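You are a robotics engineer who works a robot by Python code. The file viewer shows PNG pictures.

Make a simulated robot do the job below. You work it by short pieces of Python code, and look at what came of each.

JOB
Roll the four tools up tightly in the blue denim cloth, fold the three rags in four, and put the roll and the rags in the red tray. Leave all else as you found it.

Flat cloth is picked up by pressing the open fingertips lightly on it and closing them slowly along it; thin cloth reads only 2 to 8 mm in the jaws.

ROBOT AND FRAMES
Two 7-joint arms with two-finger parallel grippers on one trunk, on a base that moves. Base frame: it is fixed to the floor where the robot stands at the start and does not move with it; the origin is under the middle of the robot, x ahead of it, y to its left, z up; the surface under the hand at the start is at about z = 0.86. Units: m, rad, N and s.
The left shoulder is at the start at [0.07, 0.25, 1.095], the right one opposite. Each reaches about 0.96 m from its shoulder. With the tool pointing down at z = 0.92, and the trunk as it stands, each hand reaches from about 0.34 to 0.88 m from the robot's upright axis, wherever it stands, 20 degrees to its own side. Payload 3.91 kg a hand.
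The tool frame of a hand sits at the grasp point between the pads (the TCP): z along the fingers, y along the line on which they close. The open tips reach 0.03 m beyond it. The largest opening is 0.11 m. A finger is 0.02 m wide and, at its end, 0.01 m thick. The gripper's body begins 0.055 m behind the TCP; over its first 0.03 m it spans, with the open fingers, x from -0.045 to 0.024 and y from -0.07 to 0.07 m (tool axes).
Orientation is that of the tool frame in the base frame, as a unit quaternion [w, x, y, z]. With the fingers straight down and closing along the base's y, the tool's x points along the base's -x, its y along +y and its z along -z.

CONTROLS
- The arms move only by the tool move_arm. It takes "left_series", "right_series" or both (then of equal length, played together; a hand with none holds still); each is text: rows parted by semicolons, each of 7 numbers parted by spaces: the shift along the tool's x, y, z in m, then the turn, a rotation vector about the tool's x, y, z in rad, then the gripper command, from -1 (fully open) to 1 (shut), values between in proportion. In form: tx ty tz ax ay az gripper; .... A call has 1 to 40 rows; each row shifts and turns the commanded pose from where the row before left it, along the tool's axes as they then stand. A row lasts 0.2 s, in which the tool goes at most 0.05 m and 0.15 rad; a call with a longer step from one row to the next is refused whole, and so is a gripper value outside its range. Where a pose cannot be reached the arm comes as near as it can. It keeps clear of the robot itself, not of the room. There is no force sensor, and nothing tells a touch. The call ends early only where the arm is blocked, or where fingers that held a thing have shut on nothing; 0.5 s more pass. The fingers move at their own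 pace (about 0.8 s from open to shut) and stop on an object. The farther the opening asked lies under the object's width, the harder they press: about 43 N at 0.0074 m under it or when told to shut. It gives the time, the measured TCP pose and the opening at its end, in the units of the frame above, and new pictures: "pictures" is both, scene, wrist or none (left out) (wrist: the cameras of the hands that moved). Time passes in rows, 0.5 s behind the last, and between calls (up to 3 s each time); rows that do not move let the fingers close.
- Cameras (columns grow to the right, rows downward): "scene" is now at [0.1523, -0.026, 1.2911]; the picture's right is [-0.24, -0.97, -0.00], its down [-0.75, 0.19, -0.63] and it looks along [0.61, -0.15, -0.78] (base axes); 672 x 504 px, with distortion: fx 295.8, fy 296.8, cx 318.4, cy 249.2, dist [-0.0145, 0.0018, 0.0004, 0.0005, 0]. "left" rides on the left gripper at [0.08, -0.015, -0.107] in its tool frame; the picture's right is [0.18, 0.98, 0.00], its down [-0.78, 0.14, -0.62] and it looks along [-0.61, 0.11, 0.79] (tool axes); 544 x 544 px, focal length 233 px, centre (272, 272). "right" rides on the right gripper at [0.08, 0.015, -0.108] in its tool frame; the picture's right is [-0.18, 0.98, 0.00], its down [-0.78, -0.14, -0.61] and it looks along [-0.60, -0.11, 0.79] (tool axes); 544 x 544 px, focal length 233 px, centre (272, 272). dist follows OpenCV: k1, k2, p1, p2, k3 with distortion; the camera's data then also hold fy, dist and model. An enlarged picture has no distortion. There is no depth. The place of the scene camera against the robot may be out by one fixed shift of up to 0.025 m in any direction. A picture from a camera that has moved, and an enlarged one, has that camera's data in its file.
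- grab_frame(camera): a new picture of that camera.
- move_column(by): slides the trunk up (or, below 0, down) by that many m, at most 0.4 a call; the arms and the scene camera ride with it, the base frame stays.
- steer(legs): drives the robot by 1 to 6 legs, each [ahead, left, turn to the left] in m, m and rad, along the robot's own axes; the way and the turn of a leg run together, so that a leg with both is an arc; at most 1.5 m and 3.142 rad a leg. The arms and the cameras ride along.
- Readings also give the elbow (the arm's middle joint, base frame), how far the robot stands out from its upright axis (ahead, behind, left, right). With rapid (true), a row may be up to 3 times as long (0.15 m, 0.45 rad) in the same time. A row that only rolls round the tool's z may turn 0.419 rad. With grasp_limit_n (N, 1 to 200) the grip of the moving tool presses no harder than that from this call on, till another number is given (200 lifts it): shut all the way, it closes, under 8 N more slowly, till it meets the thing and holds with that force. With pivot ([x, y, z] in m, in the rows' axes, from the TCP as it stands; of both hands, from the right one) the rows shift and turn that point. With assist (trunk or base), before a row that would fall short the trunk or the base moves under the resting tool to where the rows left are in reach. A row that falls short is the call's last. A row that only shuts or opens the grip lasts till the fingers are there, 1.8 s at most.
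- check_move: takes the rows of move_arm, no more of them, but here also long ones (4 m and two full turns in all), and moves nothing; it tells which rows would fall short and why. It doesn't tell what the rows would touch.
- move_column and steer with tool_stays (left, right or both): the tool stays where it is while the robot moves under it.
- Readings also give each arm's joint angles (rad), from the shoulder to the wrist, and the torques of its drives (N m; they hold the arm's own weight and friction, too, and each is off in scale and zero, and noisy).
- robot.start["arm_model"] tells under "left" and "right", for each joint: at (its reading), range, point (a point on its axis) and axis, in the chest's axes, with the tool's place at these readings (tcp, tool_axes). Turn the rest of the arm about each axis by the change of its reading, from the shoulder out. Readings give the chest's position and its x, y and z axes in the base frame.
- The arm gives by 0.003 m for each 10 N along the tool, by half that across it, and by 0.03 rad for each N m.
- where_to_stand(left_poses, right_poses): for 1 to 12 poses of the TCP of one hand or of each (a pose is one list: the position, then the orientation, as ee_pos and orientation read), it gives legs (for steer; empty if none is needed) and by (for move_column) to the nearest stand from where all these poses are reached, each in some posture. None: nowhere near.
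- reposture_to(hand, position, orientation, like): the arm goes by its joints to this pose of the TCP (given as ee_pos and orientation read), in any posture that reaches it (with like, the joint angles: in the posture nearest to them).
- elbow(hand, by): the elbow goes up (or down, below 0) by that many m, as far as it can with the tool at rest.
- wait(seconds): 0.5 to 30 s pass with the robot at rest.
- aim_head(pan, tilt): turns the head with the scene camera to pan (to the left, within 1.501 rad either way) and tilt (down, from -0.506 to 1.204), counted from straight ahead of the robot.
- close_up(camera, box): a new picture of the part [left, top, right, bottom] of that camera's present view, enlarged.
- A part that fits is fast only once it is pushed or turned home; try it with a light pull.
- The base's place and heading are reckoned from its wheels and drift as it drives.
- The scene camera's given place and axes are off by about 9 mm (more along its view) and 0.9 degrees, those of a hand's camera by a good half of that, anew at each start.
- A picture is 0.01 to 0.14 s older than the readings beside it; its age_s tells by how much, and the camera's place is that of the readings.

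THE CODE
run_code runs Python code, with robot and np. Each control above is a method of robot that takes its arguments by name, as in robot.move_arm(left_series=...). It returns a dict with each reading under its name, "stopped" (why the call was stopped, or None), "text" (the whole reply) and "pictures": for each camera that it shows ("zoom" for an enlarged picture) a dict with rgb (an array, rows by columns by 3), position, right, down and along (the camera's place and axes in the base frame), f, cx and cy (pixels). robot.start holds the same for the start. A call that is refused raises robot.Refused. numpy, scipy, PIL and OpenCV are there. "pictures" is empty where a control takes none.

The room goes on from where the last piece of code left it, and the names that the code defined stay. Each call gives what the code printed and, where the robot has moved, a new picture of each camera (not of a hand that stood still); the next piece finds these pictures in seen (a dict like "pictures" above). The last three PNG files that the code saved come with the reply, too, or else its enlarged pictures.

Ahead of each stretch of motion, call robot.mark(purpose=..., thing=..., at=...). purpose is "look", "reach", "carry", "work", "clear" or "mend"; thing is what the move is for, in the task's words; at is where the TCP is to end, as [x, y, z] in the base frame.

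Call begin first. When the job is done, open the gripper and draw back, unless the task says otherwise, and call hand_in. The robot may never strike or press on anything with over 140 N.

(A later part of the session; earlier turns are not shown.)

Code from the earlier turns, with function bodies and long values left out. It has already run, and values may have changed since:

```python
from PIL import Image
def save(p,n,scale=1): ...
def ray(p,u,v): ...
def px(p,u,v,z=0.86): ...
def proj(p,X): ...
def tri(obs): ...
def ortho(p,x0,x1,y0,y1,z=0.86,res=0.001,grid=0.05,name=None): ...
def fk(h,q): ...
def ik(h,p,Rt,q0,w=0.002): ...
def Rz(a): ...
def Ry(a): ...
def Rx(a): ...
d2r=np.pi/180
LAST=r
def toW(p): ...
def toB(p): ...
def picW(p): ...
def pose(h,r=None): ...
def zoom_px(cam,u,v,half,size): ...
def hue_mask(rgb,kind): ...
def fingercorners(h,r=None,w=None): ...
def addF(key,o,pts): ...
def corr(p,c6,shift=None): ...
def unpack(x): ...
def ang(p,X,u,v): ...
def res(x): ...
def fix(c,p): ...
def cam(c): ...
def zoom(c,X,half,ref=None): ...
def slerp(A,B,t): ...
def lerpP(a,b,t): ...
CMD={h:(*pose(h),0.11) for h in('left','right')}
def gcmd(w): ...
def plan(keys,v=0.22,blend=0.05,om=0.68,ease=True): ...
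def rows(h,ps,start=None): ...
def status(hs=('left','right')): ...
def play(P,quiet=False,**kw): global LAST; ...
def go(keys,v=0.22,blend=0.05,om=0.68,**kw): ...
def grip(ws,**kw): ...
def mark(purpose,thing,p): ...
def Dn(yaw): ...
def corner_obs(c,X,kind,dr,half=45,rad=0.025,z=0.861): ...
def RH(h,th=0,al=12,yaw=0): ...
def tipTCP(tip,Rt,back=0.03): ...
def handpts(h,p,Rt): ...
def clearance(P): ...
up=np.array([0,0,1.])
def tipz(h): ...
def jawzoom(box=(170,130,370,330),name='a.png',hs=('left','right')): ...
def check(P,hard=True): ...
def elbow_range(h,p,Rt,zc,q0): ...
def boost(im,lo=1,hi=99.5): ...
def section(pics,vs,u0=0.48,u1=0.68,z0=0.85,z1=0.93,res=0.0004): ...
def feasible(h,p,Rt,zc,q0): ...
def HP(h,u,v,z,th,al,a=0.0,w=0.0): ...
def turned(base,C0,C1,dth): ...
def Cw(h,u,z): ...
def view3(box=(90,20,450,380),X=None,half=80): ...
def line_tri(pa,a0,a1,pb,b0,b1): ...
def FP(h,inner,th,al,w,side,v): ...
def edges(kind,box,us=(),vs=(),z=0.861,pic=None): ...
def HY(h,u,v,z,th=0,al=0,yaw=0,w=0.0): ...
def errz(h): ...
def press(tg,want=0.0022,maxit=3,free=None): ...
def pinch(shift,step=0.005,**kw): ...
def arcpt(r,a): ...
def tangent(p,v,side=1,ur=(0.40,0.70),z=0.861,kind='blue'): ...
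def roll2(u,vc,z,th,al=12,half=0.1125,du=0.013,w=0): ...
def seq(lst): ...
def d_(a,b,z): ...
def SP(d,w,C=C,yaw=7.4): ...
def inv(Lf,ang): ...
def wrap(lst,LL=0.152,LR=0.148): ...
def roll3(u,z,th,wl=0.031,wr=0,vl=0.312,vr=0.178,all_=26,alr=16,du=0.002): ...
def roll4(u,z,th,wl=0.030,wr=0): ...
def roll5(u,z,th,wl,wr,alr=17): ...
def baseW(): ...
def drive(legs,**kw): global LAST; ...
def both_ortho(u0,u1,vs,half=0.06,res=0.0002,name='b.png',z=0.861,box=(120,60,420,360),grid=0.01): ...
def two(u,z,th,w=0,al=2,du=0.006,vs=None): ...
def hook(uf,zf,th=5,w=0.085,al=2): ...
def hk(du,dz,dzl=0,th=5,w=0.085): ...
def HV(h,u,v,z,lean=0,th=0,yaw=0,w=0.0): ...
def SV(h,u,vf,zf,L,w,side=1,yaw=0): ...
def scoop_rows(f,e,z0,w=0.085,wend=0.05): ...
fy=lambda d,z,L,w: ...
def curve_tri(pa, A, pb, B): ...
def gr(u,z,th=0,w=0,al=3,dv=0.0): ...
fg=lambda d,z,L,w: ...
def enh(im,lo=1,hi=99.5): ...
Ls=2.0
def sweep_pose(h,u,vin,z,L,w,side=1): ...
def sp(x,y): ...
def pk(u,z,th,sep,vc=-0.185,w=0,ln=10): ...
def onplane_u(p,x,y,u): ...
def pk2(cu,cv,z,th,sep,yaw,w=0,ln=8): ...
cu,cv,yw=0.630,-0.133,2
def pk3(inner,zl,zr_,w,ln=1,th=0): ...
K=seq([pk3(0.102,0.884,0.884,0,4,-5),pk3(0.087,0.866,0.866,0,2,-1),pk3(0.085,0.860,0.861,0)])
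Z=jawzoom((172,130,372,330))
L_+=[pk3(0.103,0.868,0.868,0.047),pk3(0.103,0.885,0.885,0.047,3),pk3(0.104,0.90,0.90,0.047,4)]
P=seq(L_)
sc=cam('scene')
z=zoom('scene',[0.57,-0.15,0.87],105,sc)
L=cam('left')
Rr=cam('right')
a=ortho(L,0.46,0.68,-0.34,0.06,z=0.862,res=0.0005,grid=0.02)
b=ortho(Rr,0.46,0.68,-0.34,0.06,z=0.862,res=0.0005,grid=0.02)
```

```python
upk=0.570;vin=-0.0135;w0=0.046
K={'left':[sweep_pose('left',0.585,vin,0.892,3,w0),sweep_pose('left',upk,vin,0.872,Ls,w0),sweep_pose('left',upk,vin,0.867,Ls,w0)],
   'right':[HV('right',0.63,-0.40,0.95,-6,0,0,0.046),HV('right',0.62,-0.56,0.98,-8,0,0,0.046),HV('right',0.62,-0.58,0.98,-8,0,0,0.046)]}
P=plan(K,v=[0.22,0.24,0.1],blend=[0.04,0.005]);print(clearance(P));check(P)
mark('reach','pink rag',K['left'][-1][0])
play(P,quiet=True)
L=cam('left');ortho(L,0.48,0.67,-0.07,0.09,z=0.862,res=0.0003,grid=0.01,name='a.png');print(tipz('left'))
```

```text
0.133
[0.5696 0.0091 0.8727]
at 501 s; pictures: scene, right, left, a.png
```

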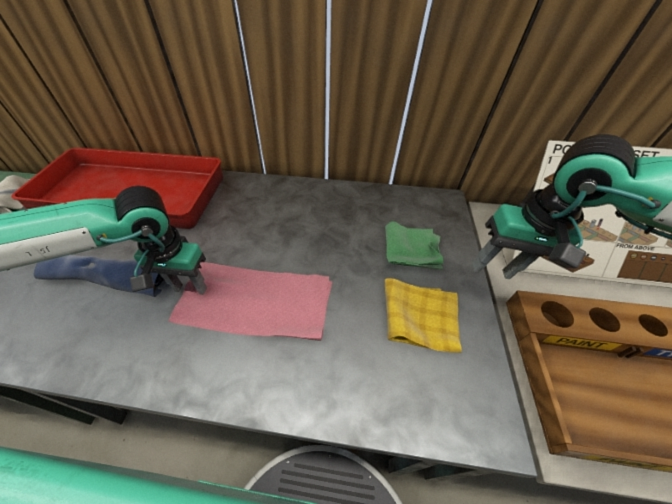

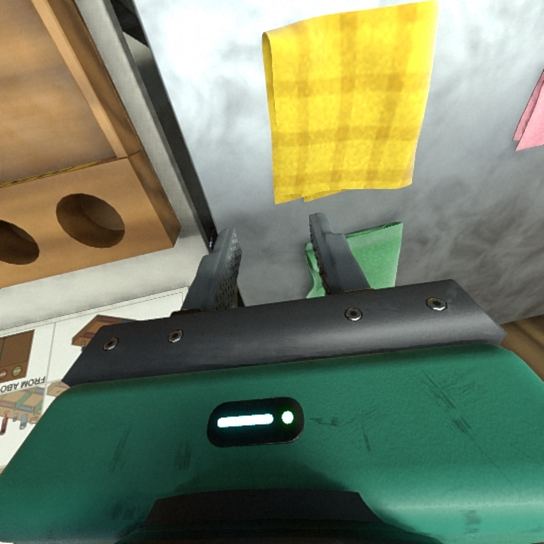

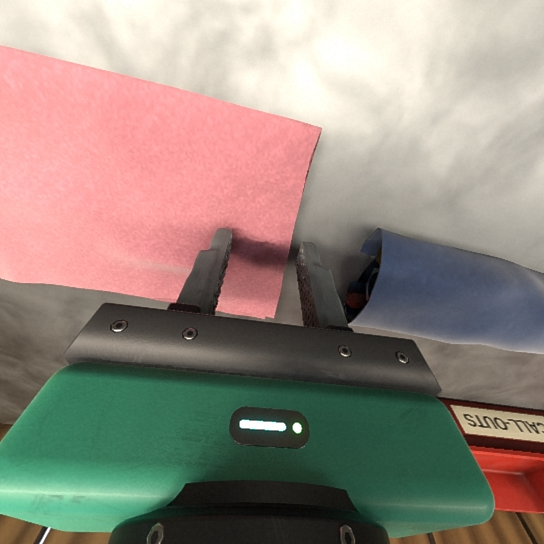

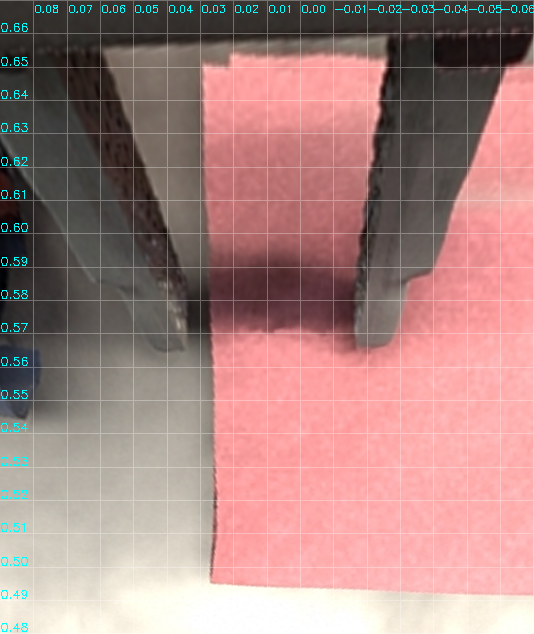

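```python
upk=0.572
go({'left':[sweep_pose('left',upk,vin,0.8582,Ls,w0)]},v=0.035,quiet=True)
e=errz('left');print('held back',round(1000*e,1));zz=0.8582+e-0.0022
play({'left':[sweep_pose('left',upk,vin,zz,Ls,w) for w in (0.040,0.034,0.028,0.022,0.016,0.009,0.0,0.0)]})
Z=jawzoom((152,100,392,340),'a.png',('left',))
sc=cam('scene');z=zoom('scene',[0.57,-0.13,0.87],105,sc);Image.fromarray(enh(z['rgb'])).resize((1008,756),Image.BICUBIC).save('b.png')
print(px(z,*proj(z,[0.57,-0.29,0.861])[0],0.861));edges('pink',(0.46,0.68,-0.34,0.06),us=(0.51,0.57,0.63),vs=(-0.27,-0.2),pic=z)
```

```text
held back 1.1
rows 8 t 502.8
left p [ 0.5713 -0.0121  0.8951] err mm [-0.7  0.3  3.5] rot [ 0.003 -0.002 -0.002] w 0.0087 q [ 1.28  1.19 -1.56  2.13 -1.78  1.39 -2.19] tq [ 9.2  3.   4.8  0.2 -0.1 -0.5  0.2]
[ 0.57  -0.29   0.861]
u 0.51 v edges 0.0180 -0.2835
u 0.57 v edges -0.0050 -0.2830
u 0.63 v edges -0.0080 -0.2870
v -0.27 u edges 0.6515 0.4985
v -0.2 u edges 0.6485 0.4940
at 503 s; pictures: scene, left, a.png, b.png
```

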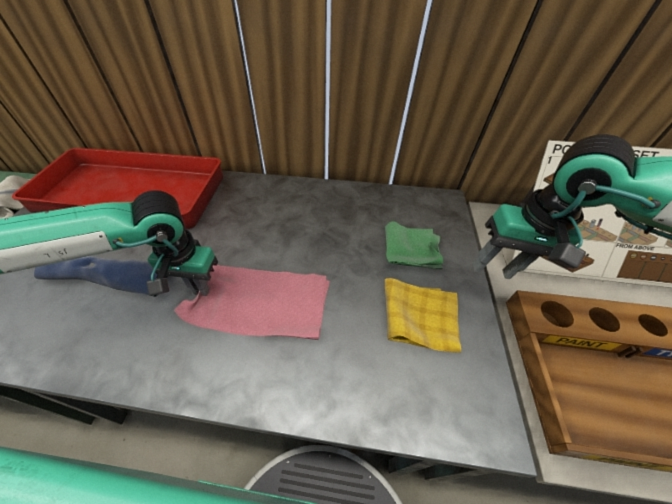

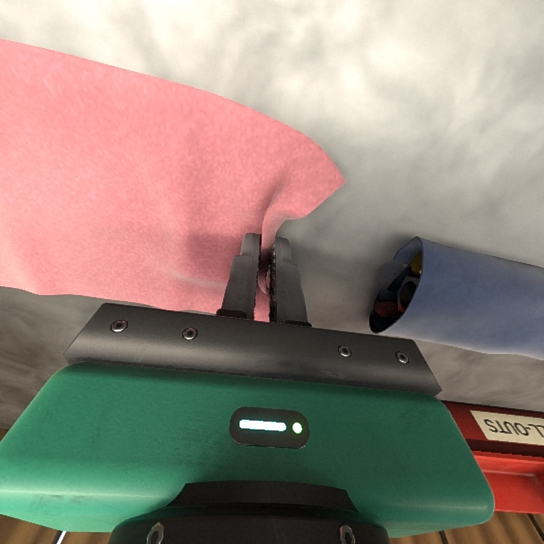

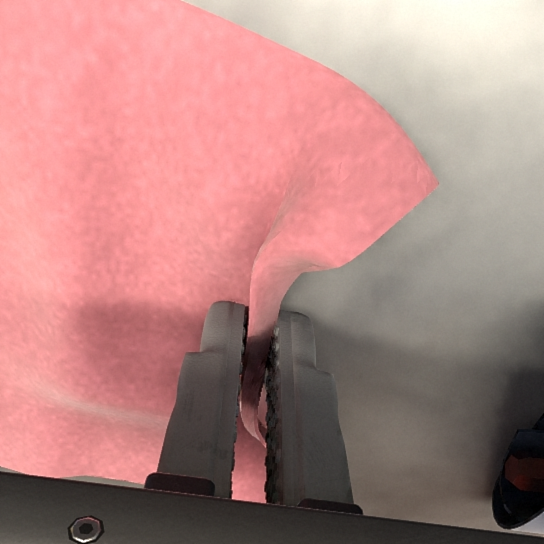

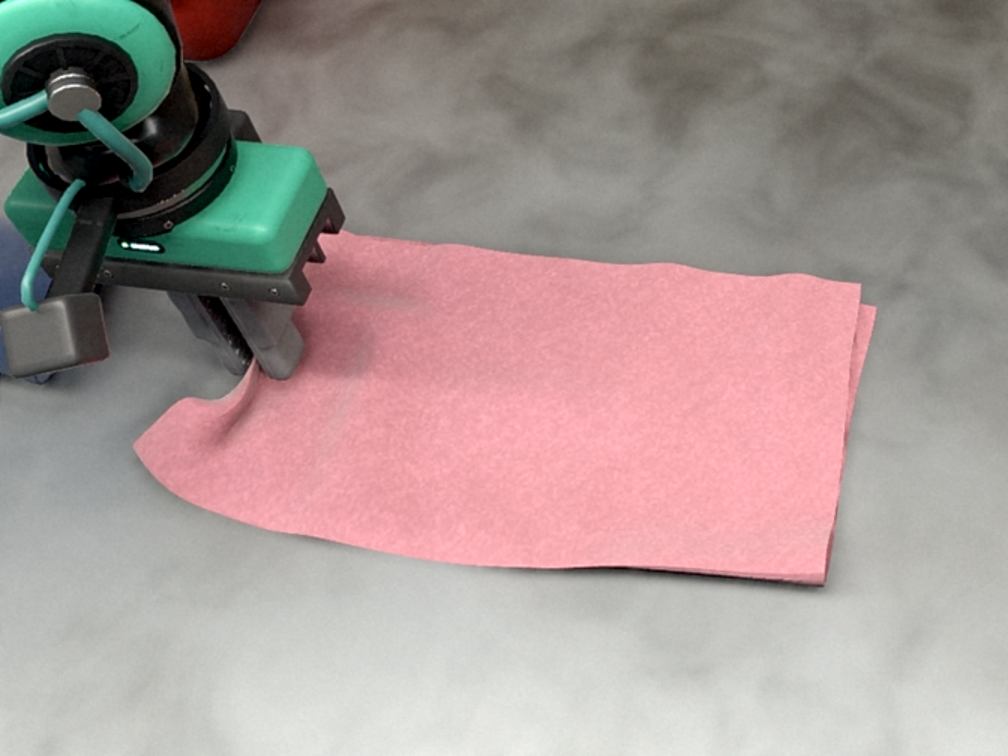

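```python
K={'left':[HV('left',0.572,-0.025,0.90,0),HV('left',0.573,-0.122,0.975,-16),HV('left',0.574,-0.210,0.922,-32),HV('left',0.574,-0.231,0.899,-36)]}
P=plan(K,v=[0.12,0.16,0.14,0.09],blend=[0.02,0.05,0.012]);print(clearance(P));check(P)
mark('work','pink rag',K['left'][-1][0])
play(P)
Z=jawzoom((72,40,472,440),'a.png',('left',))
sc=cam('scene');z=zoom('scene',[0.57,-0.21,0.87],70,sc);Image.fromarray(enh(z['rgb'])).save('b.png')
ortho(Z[0],0.46,0.68,-0.32,-0.08,z=0.862,res=0.0004,grid=0.02,name='c.png');print(tipz('left'))
```

```text
0.107
rows 13 t 506.5
left p [ 0.5742 -0.2485  0.9284] err mm [0.2 0.1 0.6] rot [-0.005 -0.     0.001] w 0.0036 q [ 1.73  0.18 -2.04  1.87 -1.5   1.73 -1.5 ] tq [21.6  1.4  7.6 -1.9 -0.2  0.3  0.1]
[ 0.5742 -0.231   0.9041]
at 507 s; pictures: scene, left, a.png, b.png, c.png
```

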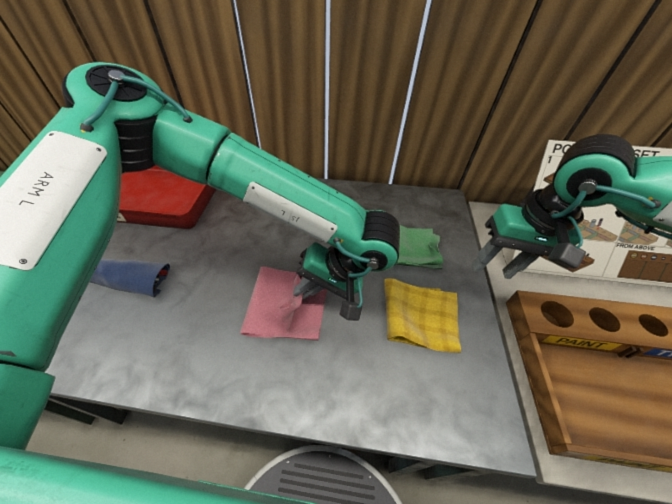

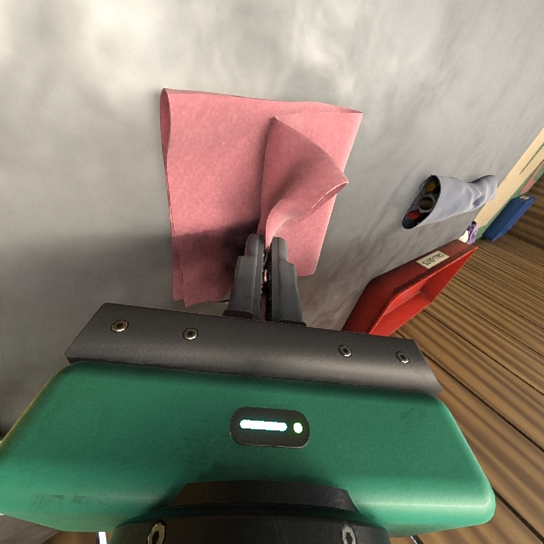

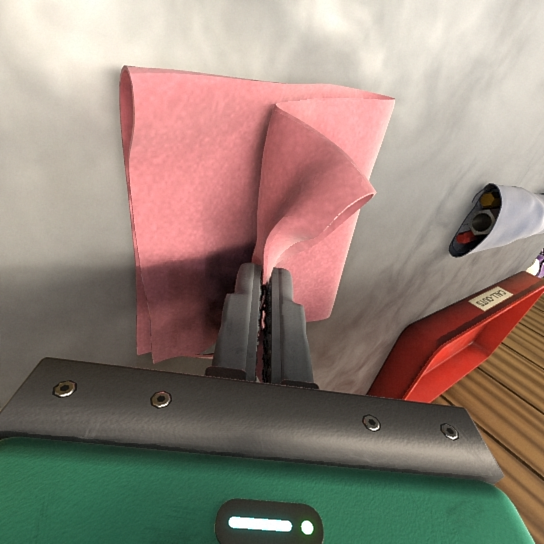

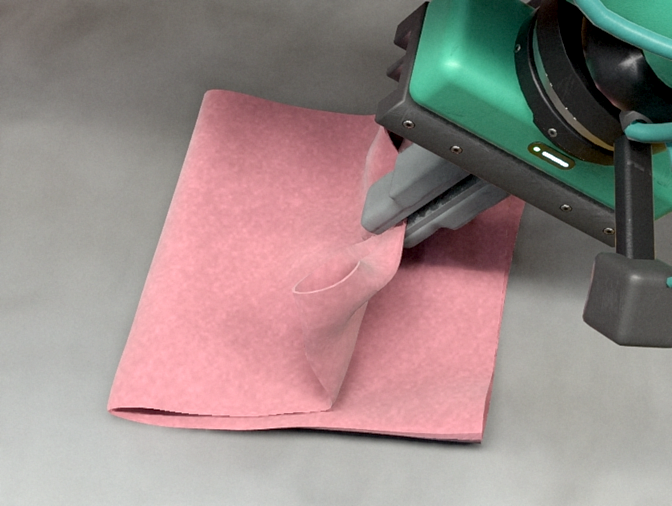

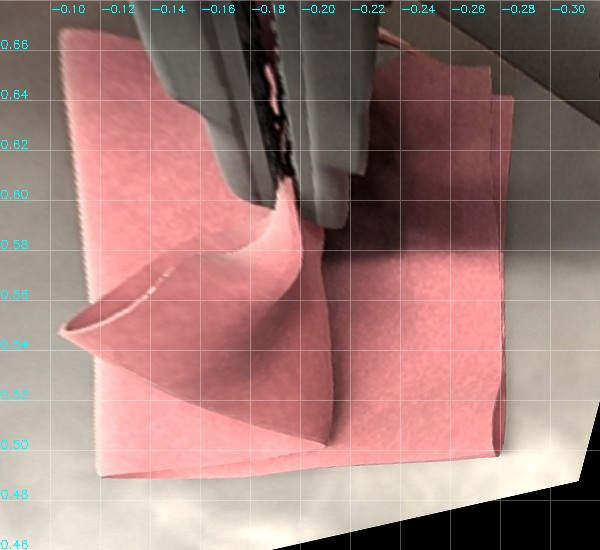

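```python
K={'left':[HV('left',0.574,-0.243,0.890,-45),HV('left',0.574,-0.247,0.881,-51)]}
P=plan(K,v=0.07,blend=0.005);print(clearance(P));check(P)
mark('work','pink rag',K['left'][-1][0])
play(P)
Z=jawzoom((72,40,472,440),'a.png',('left',))
sc=cam('scene');z=zoom('scene',[0.57,-0.21,0.87],70,sc);Image.fromarray(enh(z['rgb'])).save('b.png')
```

```text
0.068
rows 4 t 507.9
left p [ 0.5734 -0.2701  0.9049] err mm [-0.6  0.2  0.5] rot [ 0.001 -0.004 -0.003] w 0.0036 q [ 1.72 -0.04 -2.18  1.7  -1.41  1.83 -1.49] tq [21.4  1.6  6.9 -2.5 -0.3  0.6  0.2]
at 508 s; pictures: scene, left, a.png, b.png
```

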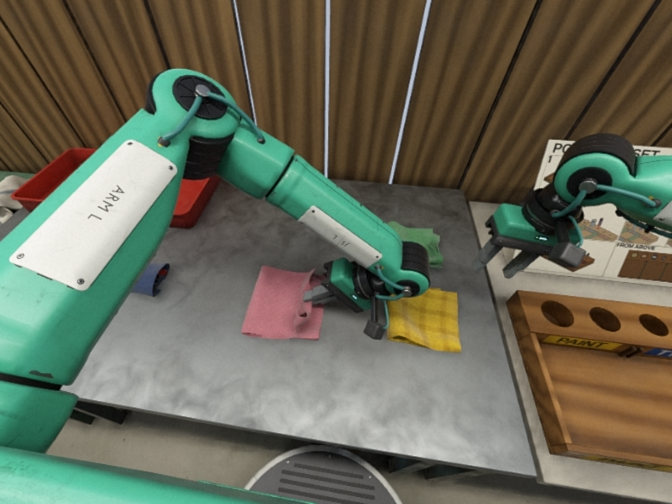

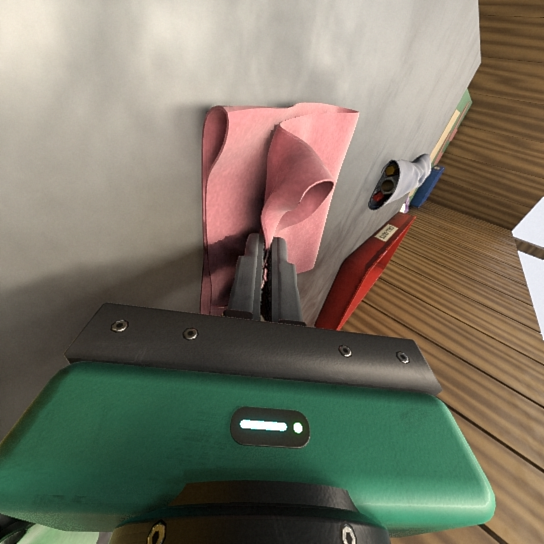

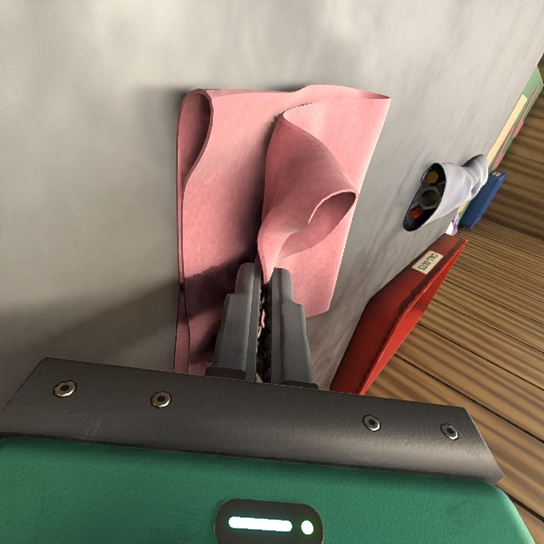

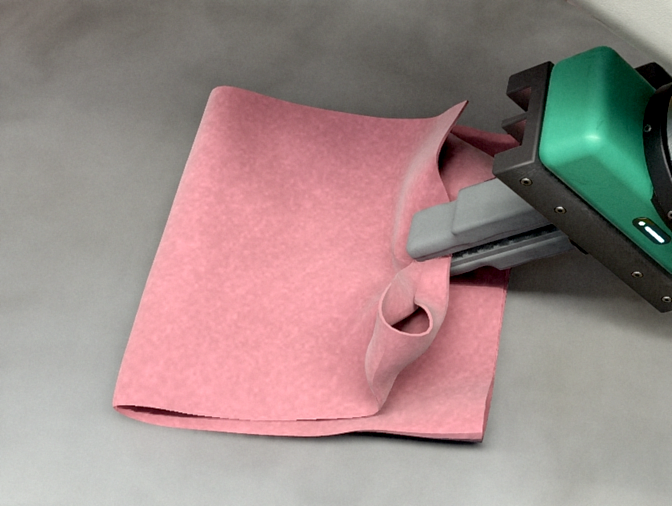

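```python
K={'left':[HV('left',0.574,-0.252,0.880,-50,w=0.015),HV('left',0.574,-0.278,0.877,-37,w=0.017),HV('left',0.574,-0.305,0.875,-22,w=0.017),HV('left',0.574,-0.312,0.91,-12,w=0.024)]}
P=plan(K,v=[0.035,0.06,0.07,0.12],blend=[0.003,0.01,0.008]);print(clearance(P));check(P)
mark('clear','pink rag',K['left'][-1][0])
play(P)
Z=jawzoom((122,40,522,440),'a.png',('left',))
sc=cam('scene');z=zoom('scene',[0.57,-0.21,0.87],70,sc);Image.fromarray(enh(z['rgb'])).save('b.png')
ortho(Z[0],0.46,0.68,-0.32,-0.08,z=0.866,res=0.0004,grid=0.02,name='c.png');
```

```text
0.062
rows 8 t 510.2
left p [ 0.574  -0.3183  0.9444] err mm [-0.  -0.1  0.6] rot [-0.005 -0.001 -0.001] w 0.0245 q [ 1.74  0.24 -1.91  1.91 -1.51  1.44 -1.51] tq [20.5  1.6  8.2 -2.  -0.2  0.   0.2]
at 510 s; pictures: scene, left, a.png, b.png, c.png
```

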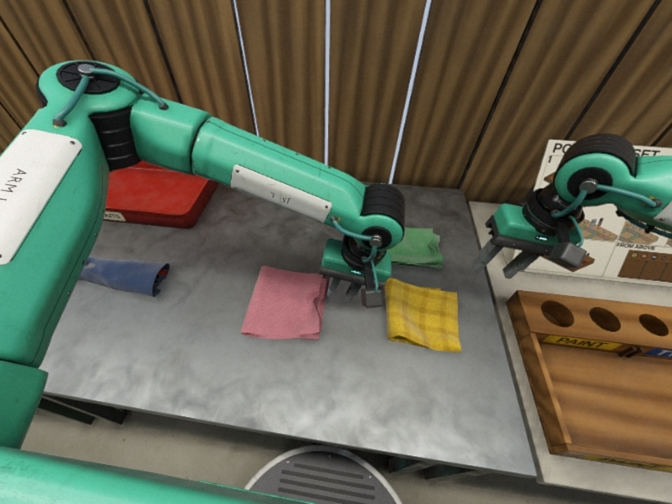

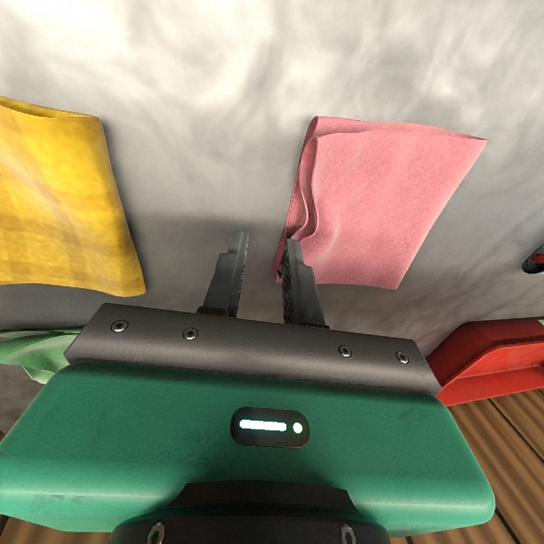

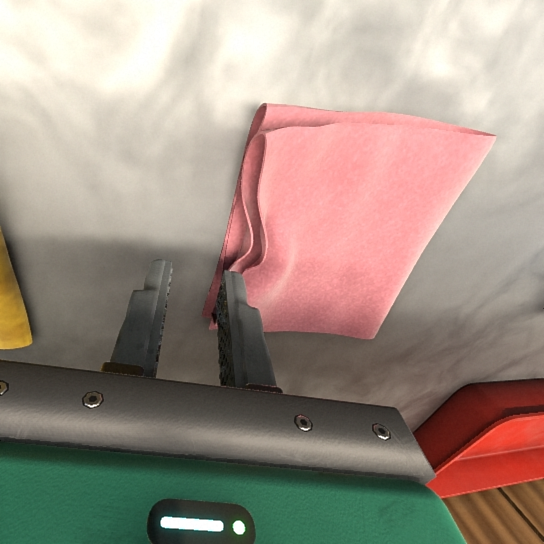

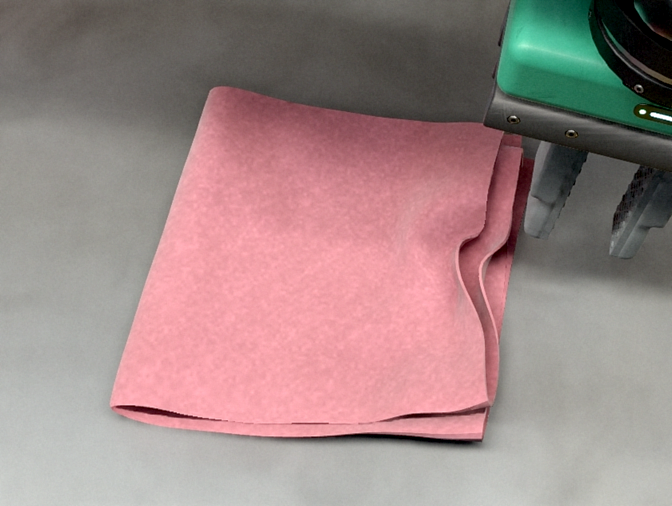

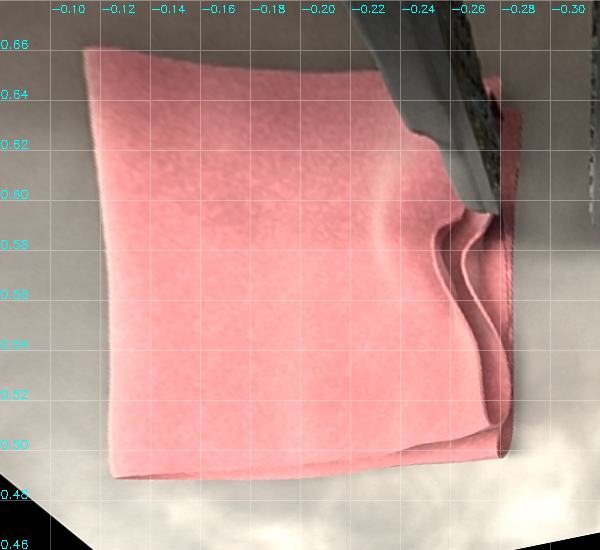

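```python
upk=0.573;vin=-0.161;w0=0.048;Ls=4.5
K={'left':[HV('left',0.574,-0.22,0.925,-2,w=0.04),sweep_pose('left',upk,vin,0.905,Ls,w0),sweep_pose('left',upk,vin,0.885,Ls,w0)]}
P=plan(K,v=[0.22,0.2,0.1],blend=[0.04,0.01]);print(clearance(P));check(P)
mark('reach','pink rag',K['left'][-1][0])
play(P,quiet=True)
L=cam('left');ortho(L,0.47,0.68,-0.22,-0.06,z=0.866,res=0.0003,grid=0.01,name='a.png');print(tipz('left'))
```

```text
0.137
[ 0.5721 -0.1362  0.8918]
at 512 s; pictures: scene, left, a.png
```

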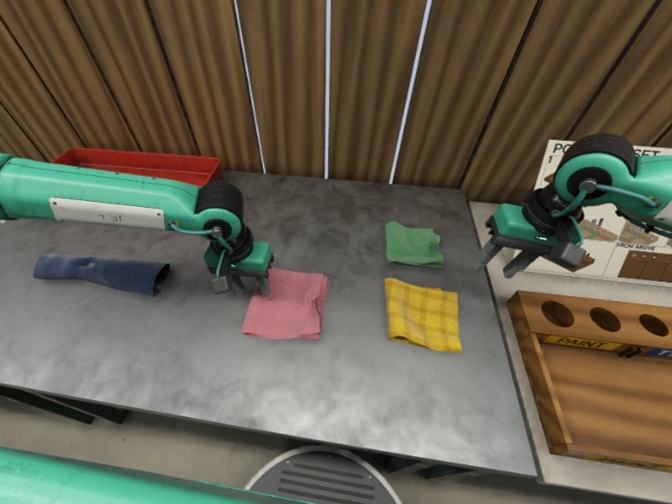

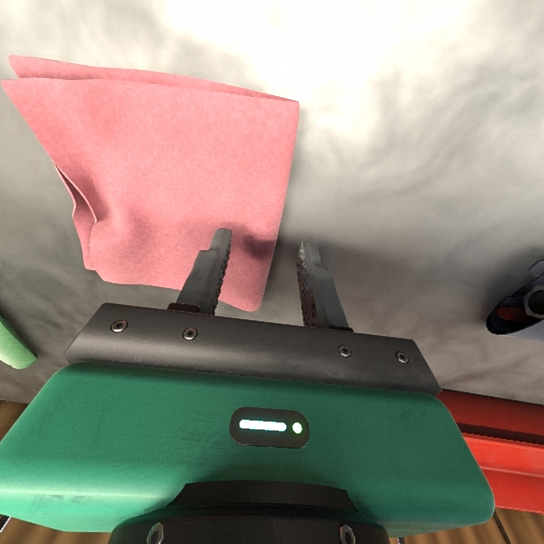

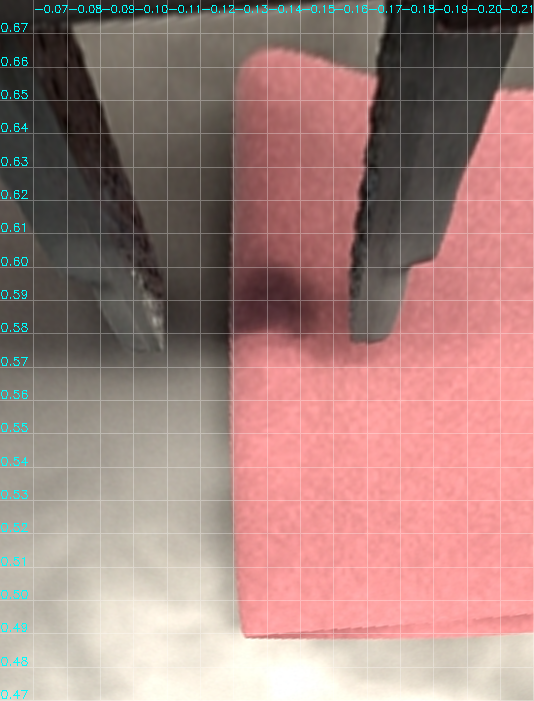

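```python
vin=-0.168
mark('reach','pink rag',sweep_pose('left',upk,vin,0.858,Ls,0)[0])
go({'left':[sweep_pose('left',upk,vin,0.869,Ls,w0),sweep_pose('left',upk,vin,0.8578,Ls,w0)]},v=[0.08,0.035],blend=0,quiet=True)
e=errz('left');print('held back',round(1000*e,1));zz=0.8578+e-0.002
play({'left':[sweep_pose('left',upk,vin,zz+dz,Ls,w) for w,dz in ((0.042,0),(0.036,0),(0.030,0.0004),(0.024,0.0008),(0.018,0.0012),(0.010,0.0018),(0.0,0.0025),(0.0,0.0025))]})
Z=jawzoom((132,70,412,350),'a.png',('left',))
sc=cam('scene');z=zoom('scene',[0.57,-0.21,0.87],70,sc);Image.fromarray(enh(z['rgb'])).save('b.png')
```

```text
held back 1.2
rows 8 t 515.2
left p [ 0.5724 -0.1659  0.8964] err mm [-0.6 -0.3  2.5] rot [-0.006 -0.004 -0.002] w 0.0103 q [ 1.65  0.78 -1.98  2.13 -1.71  1.16 -1.79] tq [15.7 -0.8  6.2 -1.2 -0.3 -0.4  0.2]
at 515 s; pictures: scene, left, a.png, b.png
```

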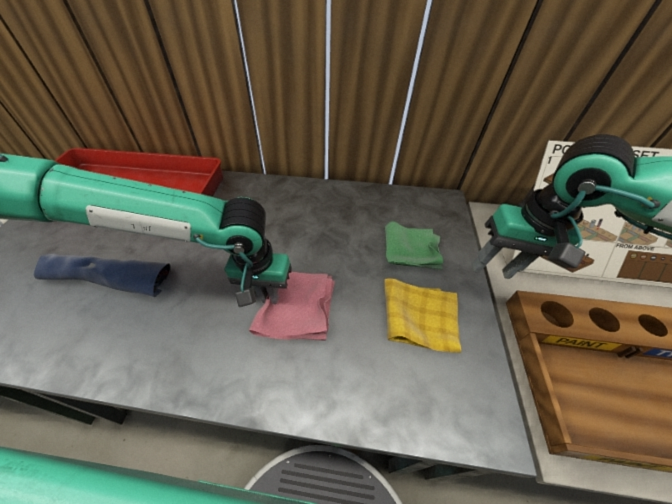

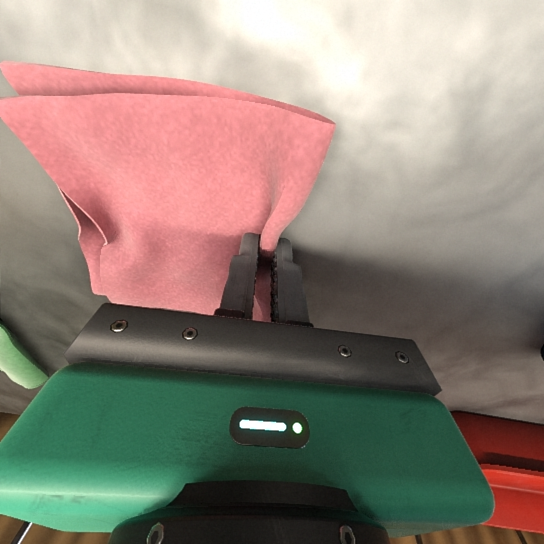

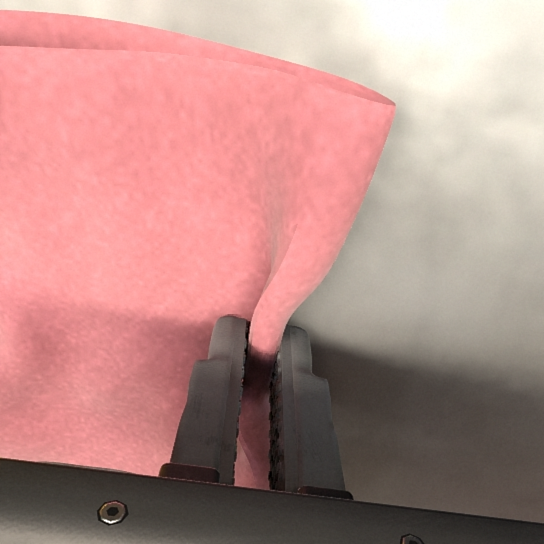

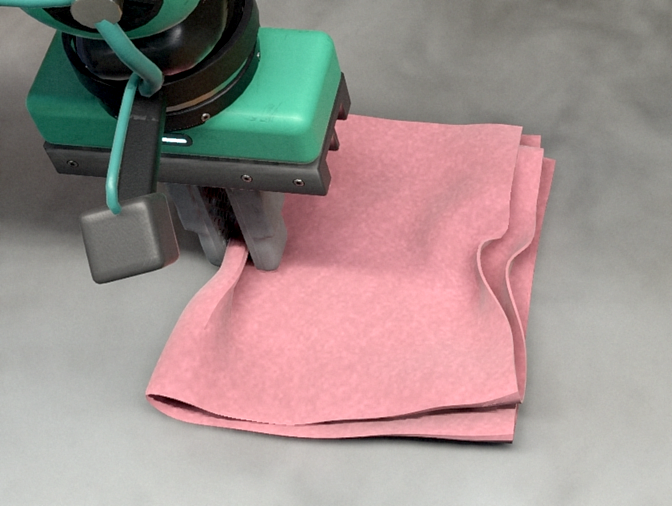

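```python
K={'left':[HV('left',0.573,-0.185,0.92,0),HV('left',0.59,-0.20,1.06,0)]}
P=plan(K,v=[0.12,0.18],blend=0.03);print(clearance(P));check(P)
mark('carry','pink rag',K['left'][-1][0])
play(P)
sc=cam('scene');z=zoom('scene',[0.59,-0.20,0.99],75,sc);Image.fromarray(enh(z['rgb'])).save('b.png')
zr=zoom('right',[0.59,-0.20,0.99],110);
Z=jawzoom((72,40,472,440),'a.png',('left',))
print({k:v for k,v in LAST.items() if 'stand' in k or 'ahead' in k or 'out' in k})
```

```text
0.245
rows 8 t 517.3
left p [ 0.5902 -0.1997  1.0948] err mm [0.2 0.3 0.3] rot [ 0.     0.006 -0.002] w 0.0034 q [ 1.96  0.68 -1.76  2.06 -1.28  1.48 -1.81] tq [19.3 -0.9  8.6 -3.8 -0.3 -0.3  0.2]
{"left joints allow a turn about the tool's z of": [1.222, -5.236], 'stands out': [0.56, 0.29, 0.56, 0.66]}
at 518 s; pictures: scene, left, b.png, a.png
```

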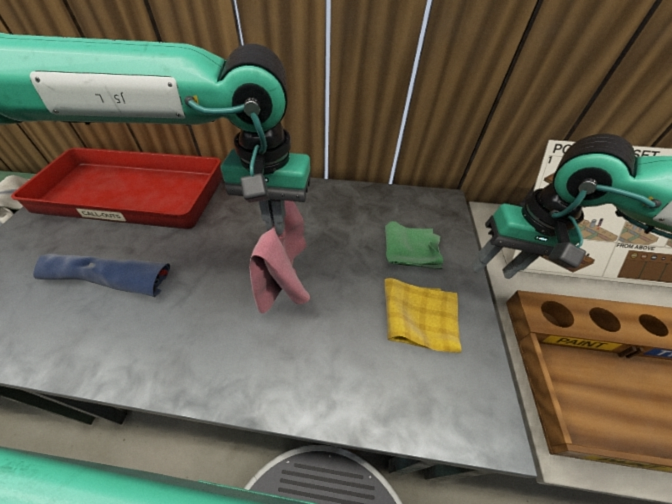

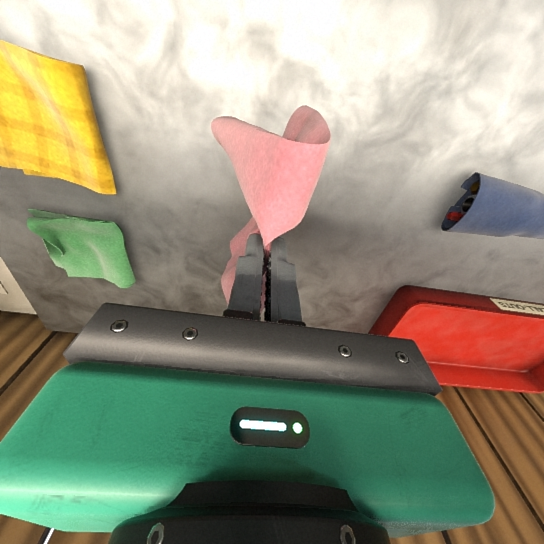

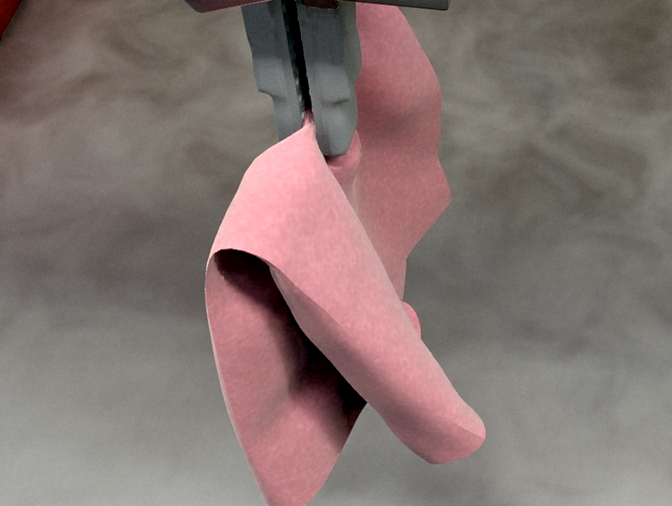

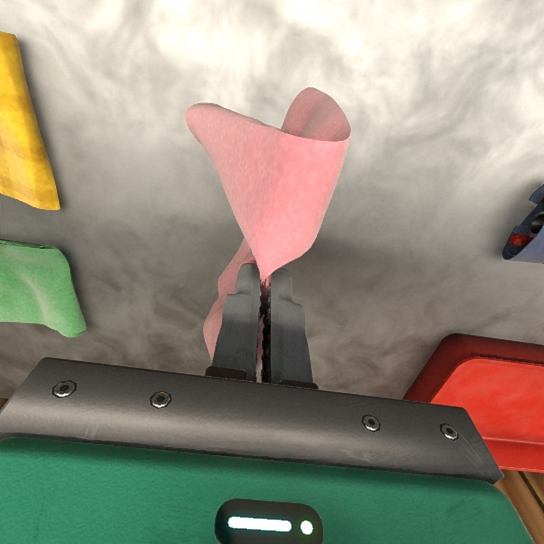

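```python
z=zoom('scene',[0.59,-0.20,0.985],100,sc);Image.fromarray(enh(z['rgb'])).resize((1344,1008),Image.BICUBIC).save('b.png')
Rr=cam('right');save(Rr,'a.png',1.5);print(proj(Rr,[[0.59,-0.2,0.99]]))
L=cam('left')
print(tri([(sc,308,299),(L,213,122)]),tri([(sc,264,312),(L,306,107)]),tri([(sc,252,258),(L,329,140)]))
```

```text
[[965.4973  34.0316]]
(array([ 0.536 , -0.2595,  0.9475]), [np.float64(0.0007584415466536797), np.float64(0.0007584415466536555)]) (array([ 0.5113, -0.1774,  0.9209]), [np.float64(0.0021233254296123224), np.float64(0.0021233254296124243)]) (array([ 0.5191, -0.1806,  1.0711]), [np.float64(0.00111530659329532), np.float64(0.0011153065932953147)])
at 519 s; pictures: b.png, a.png
```

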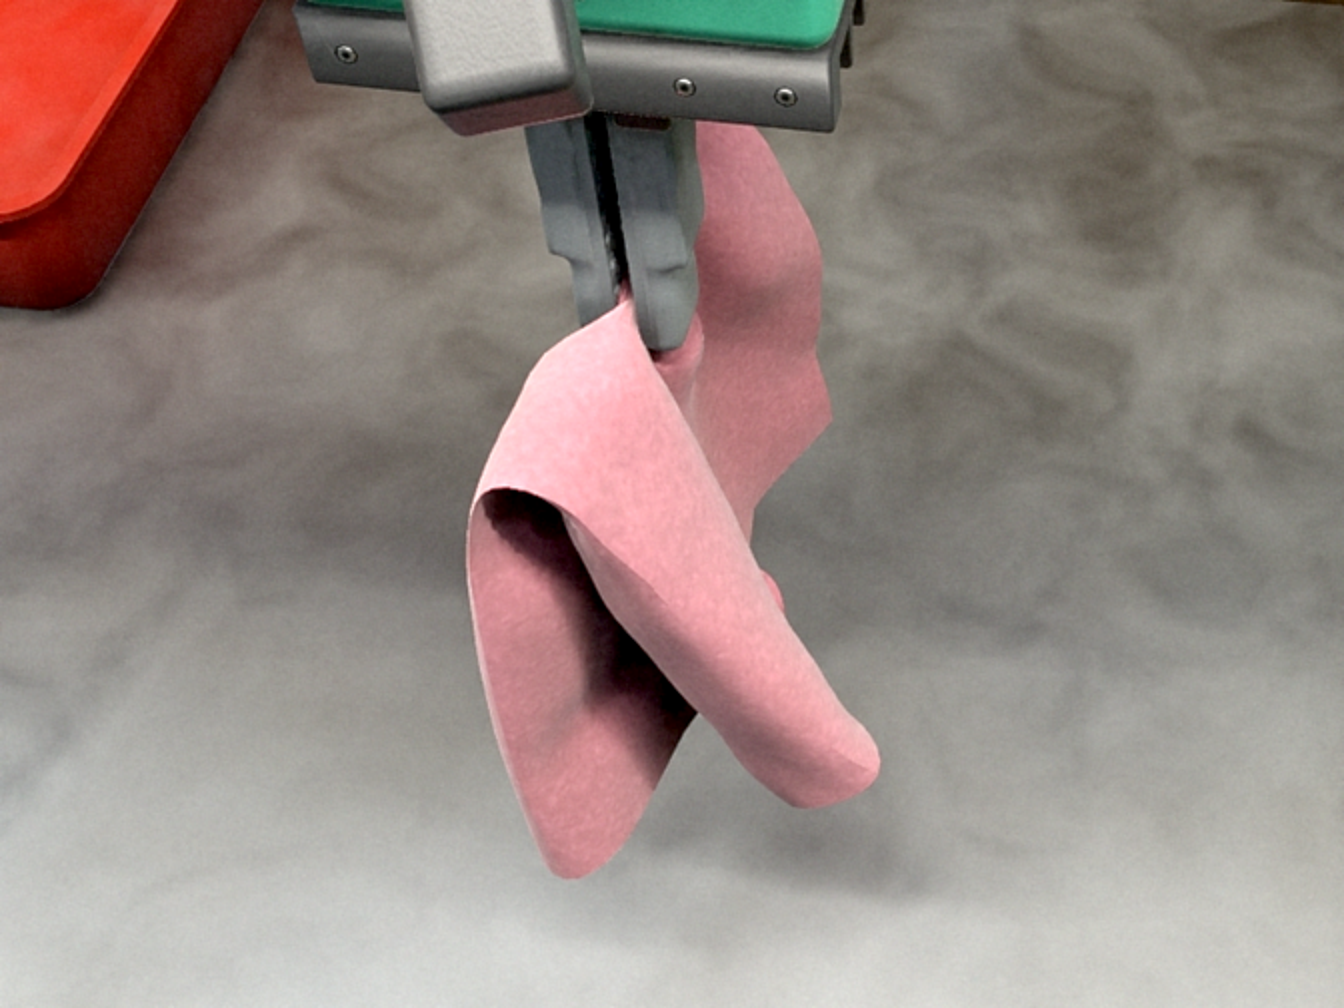

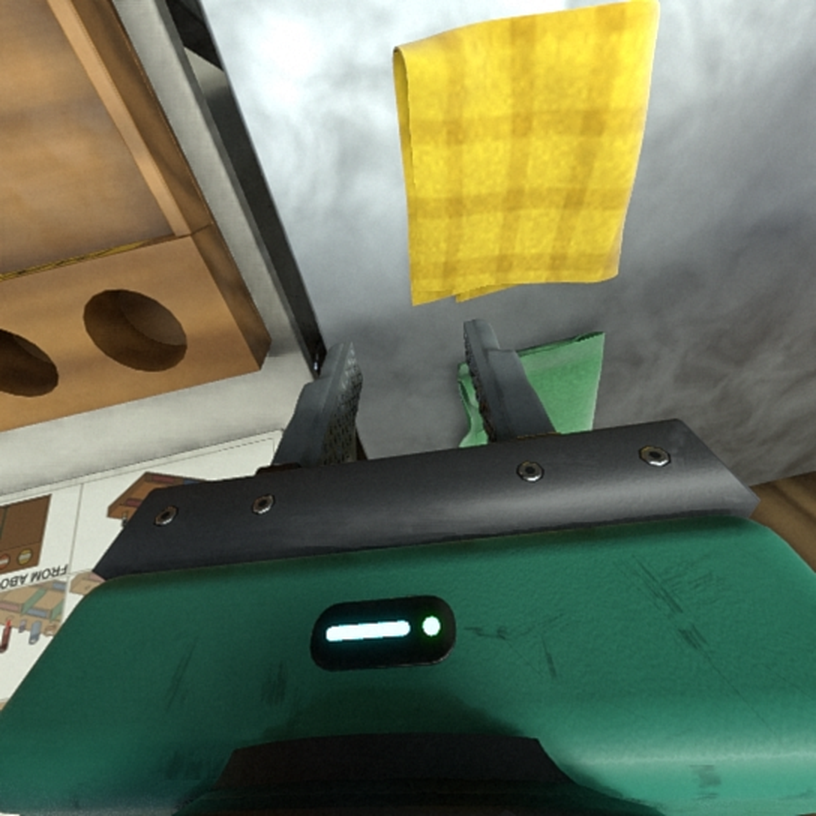

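```python
mark('carry','pink rag',HV('left',0.845,0.42,1.09)[0])
P=plan({'left':[HV('left',0.805,-0.165,1.09,0)],'right':[HV('right',0.60,-0.57,0.99,-8,0,0,0.046)]},v=0.2);P={'left':P['left']};print(clearance(P));check(P)
play(P,quiet=True)
drive([[0.036,0.585,0]])
status()
sc=cam('scene');save(sc,'a.png',2)
```

```text
0.25
None [ 0.1478  0.2547 -0.003 ] 524.5
left p [0.8434 0.4186 1.1245] err mm [0. 0. 0.] rot [0. 0. 0.] w 0.0034 q [ 1.88  0.48 -1.76  1.31 -1.3   1.6  -2.34] tq [25.4 -0.3  9.2 -4.8 -0.3 -0.2  0.3]
right p [ 0.6568 -0.0006  1.0085] err mm [0. 0. 0.] rot [0. 0. 0.] w 0.0465 q [ 1.67  1.03 -1.68  2.06 -1.47  1.41 -2.13] tq [18.2 -0.6  7.2  0.7  0.5  0.2 -0.1]
at 525 s; pictures: scene, right, left, a.png
```

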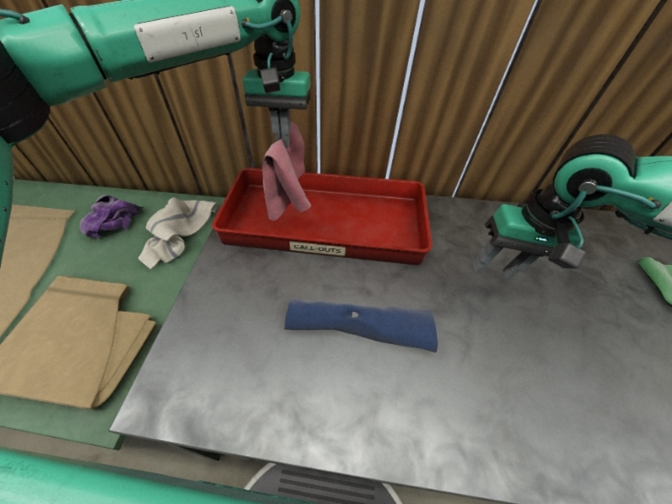

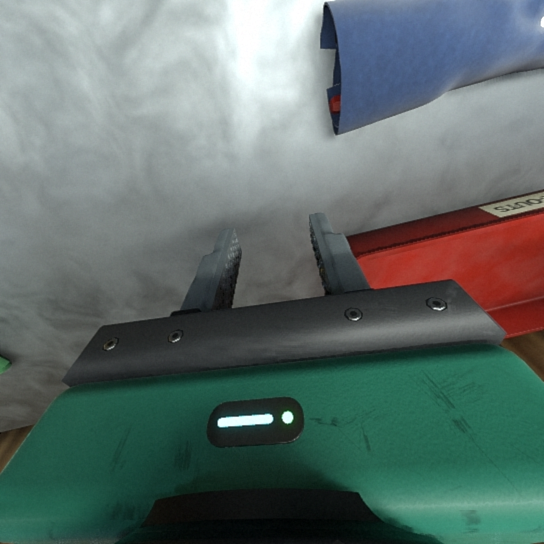

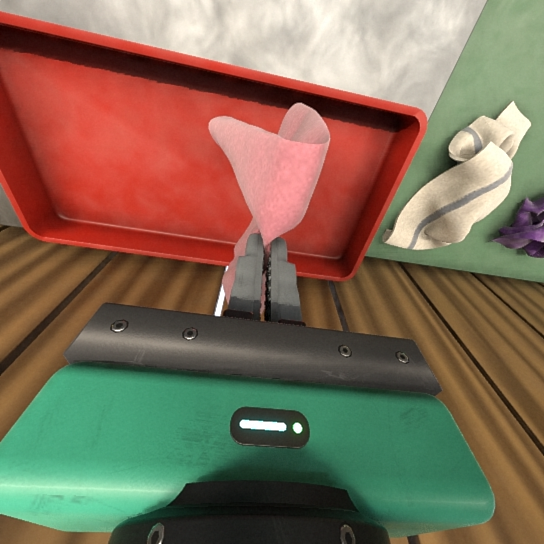

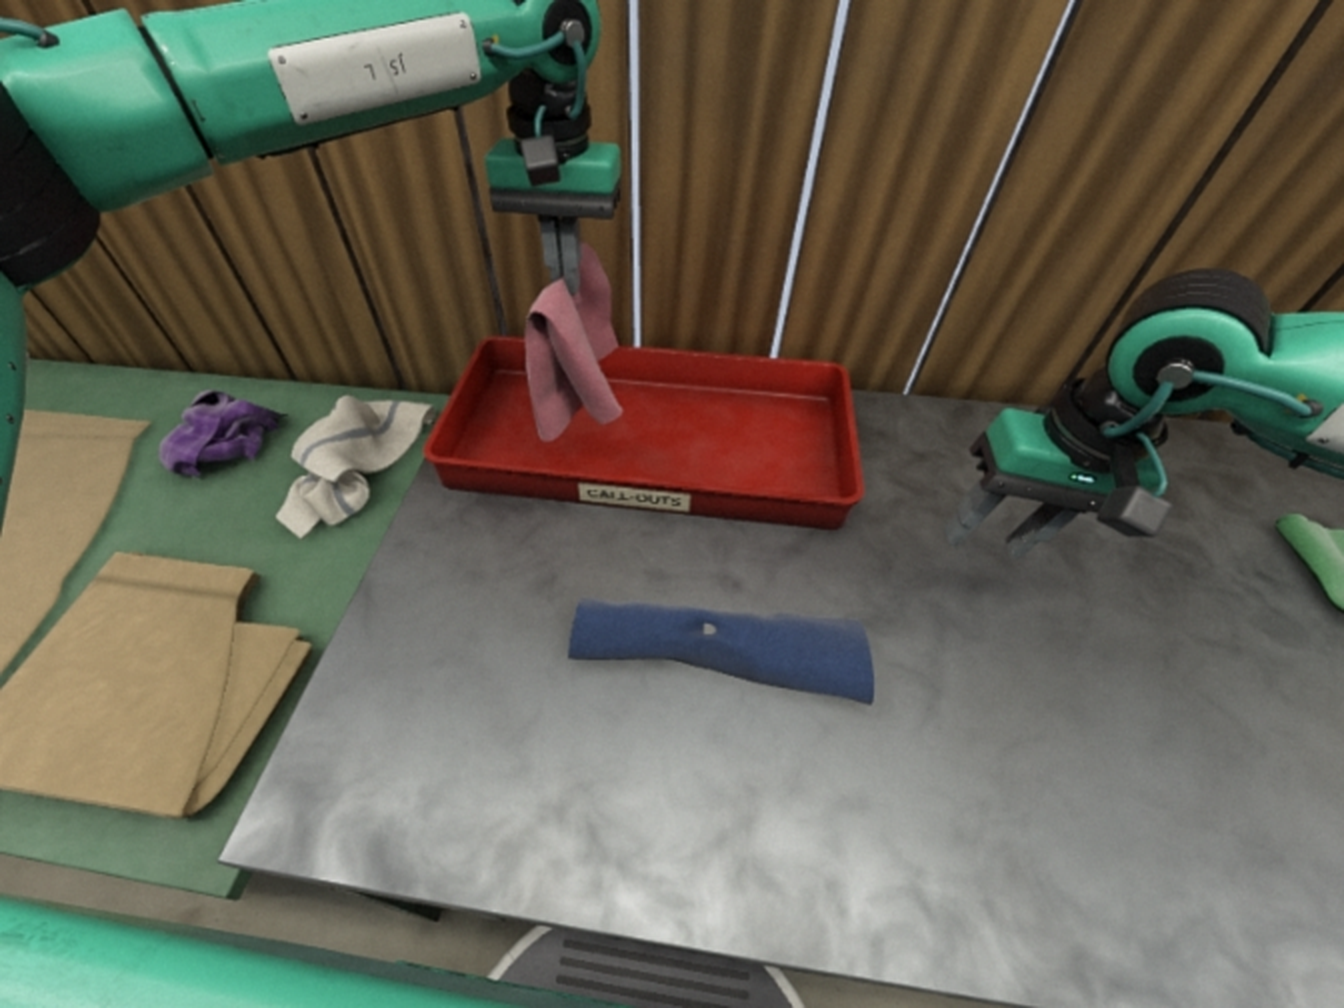

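```python
L=cam('left')
ortho(L,0.70,1.04,0.04,0.64,z=0.914,res=0.0006,grid=0.02,name='a.png')
z=zoom('scene',[0.86,0.34,0.89],125,sc)
ortho(z,0.70,1.04,0.04,0.64,z=0.914,res=0.0006,grid=0.02,name='b.png')
print('rim NL',tri([(L,425,112),(sc,212,228)]),'FL',tri([(L,355,279),(sc,244,169)]),'FR',tri([(L,28,237),(sc,424,183)]))
print('floor FR',tri([(L,58,217),(sc,414,199)]))
```

```text
rim NL (array([0.7461, 0.5828, 0.9195]), [np.float64(0.002766856101889913), np.float64(0.002766856101889786)]) FL (array([0.9813, 0.5876, 0.9252]), [np.float64(0.005304671307024985), np.float64(0.0053046713070250716)]) FR (array([0.9925, 0.0802, 0.9208]), [np.float64(0.0020660067684241776), np.float64(0.0020660067684242344)])
floor FR (array([0.9778, 0.0968, 0.8755]), [np.float64(0.002243530423290851), np.float64(0.002243530423291081)])
at 527 s; pictures: a.png, b.png
```

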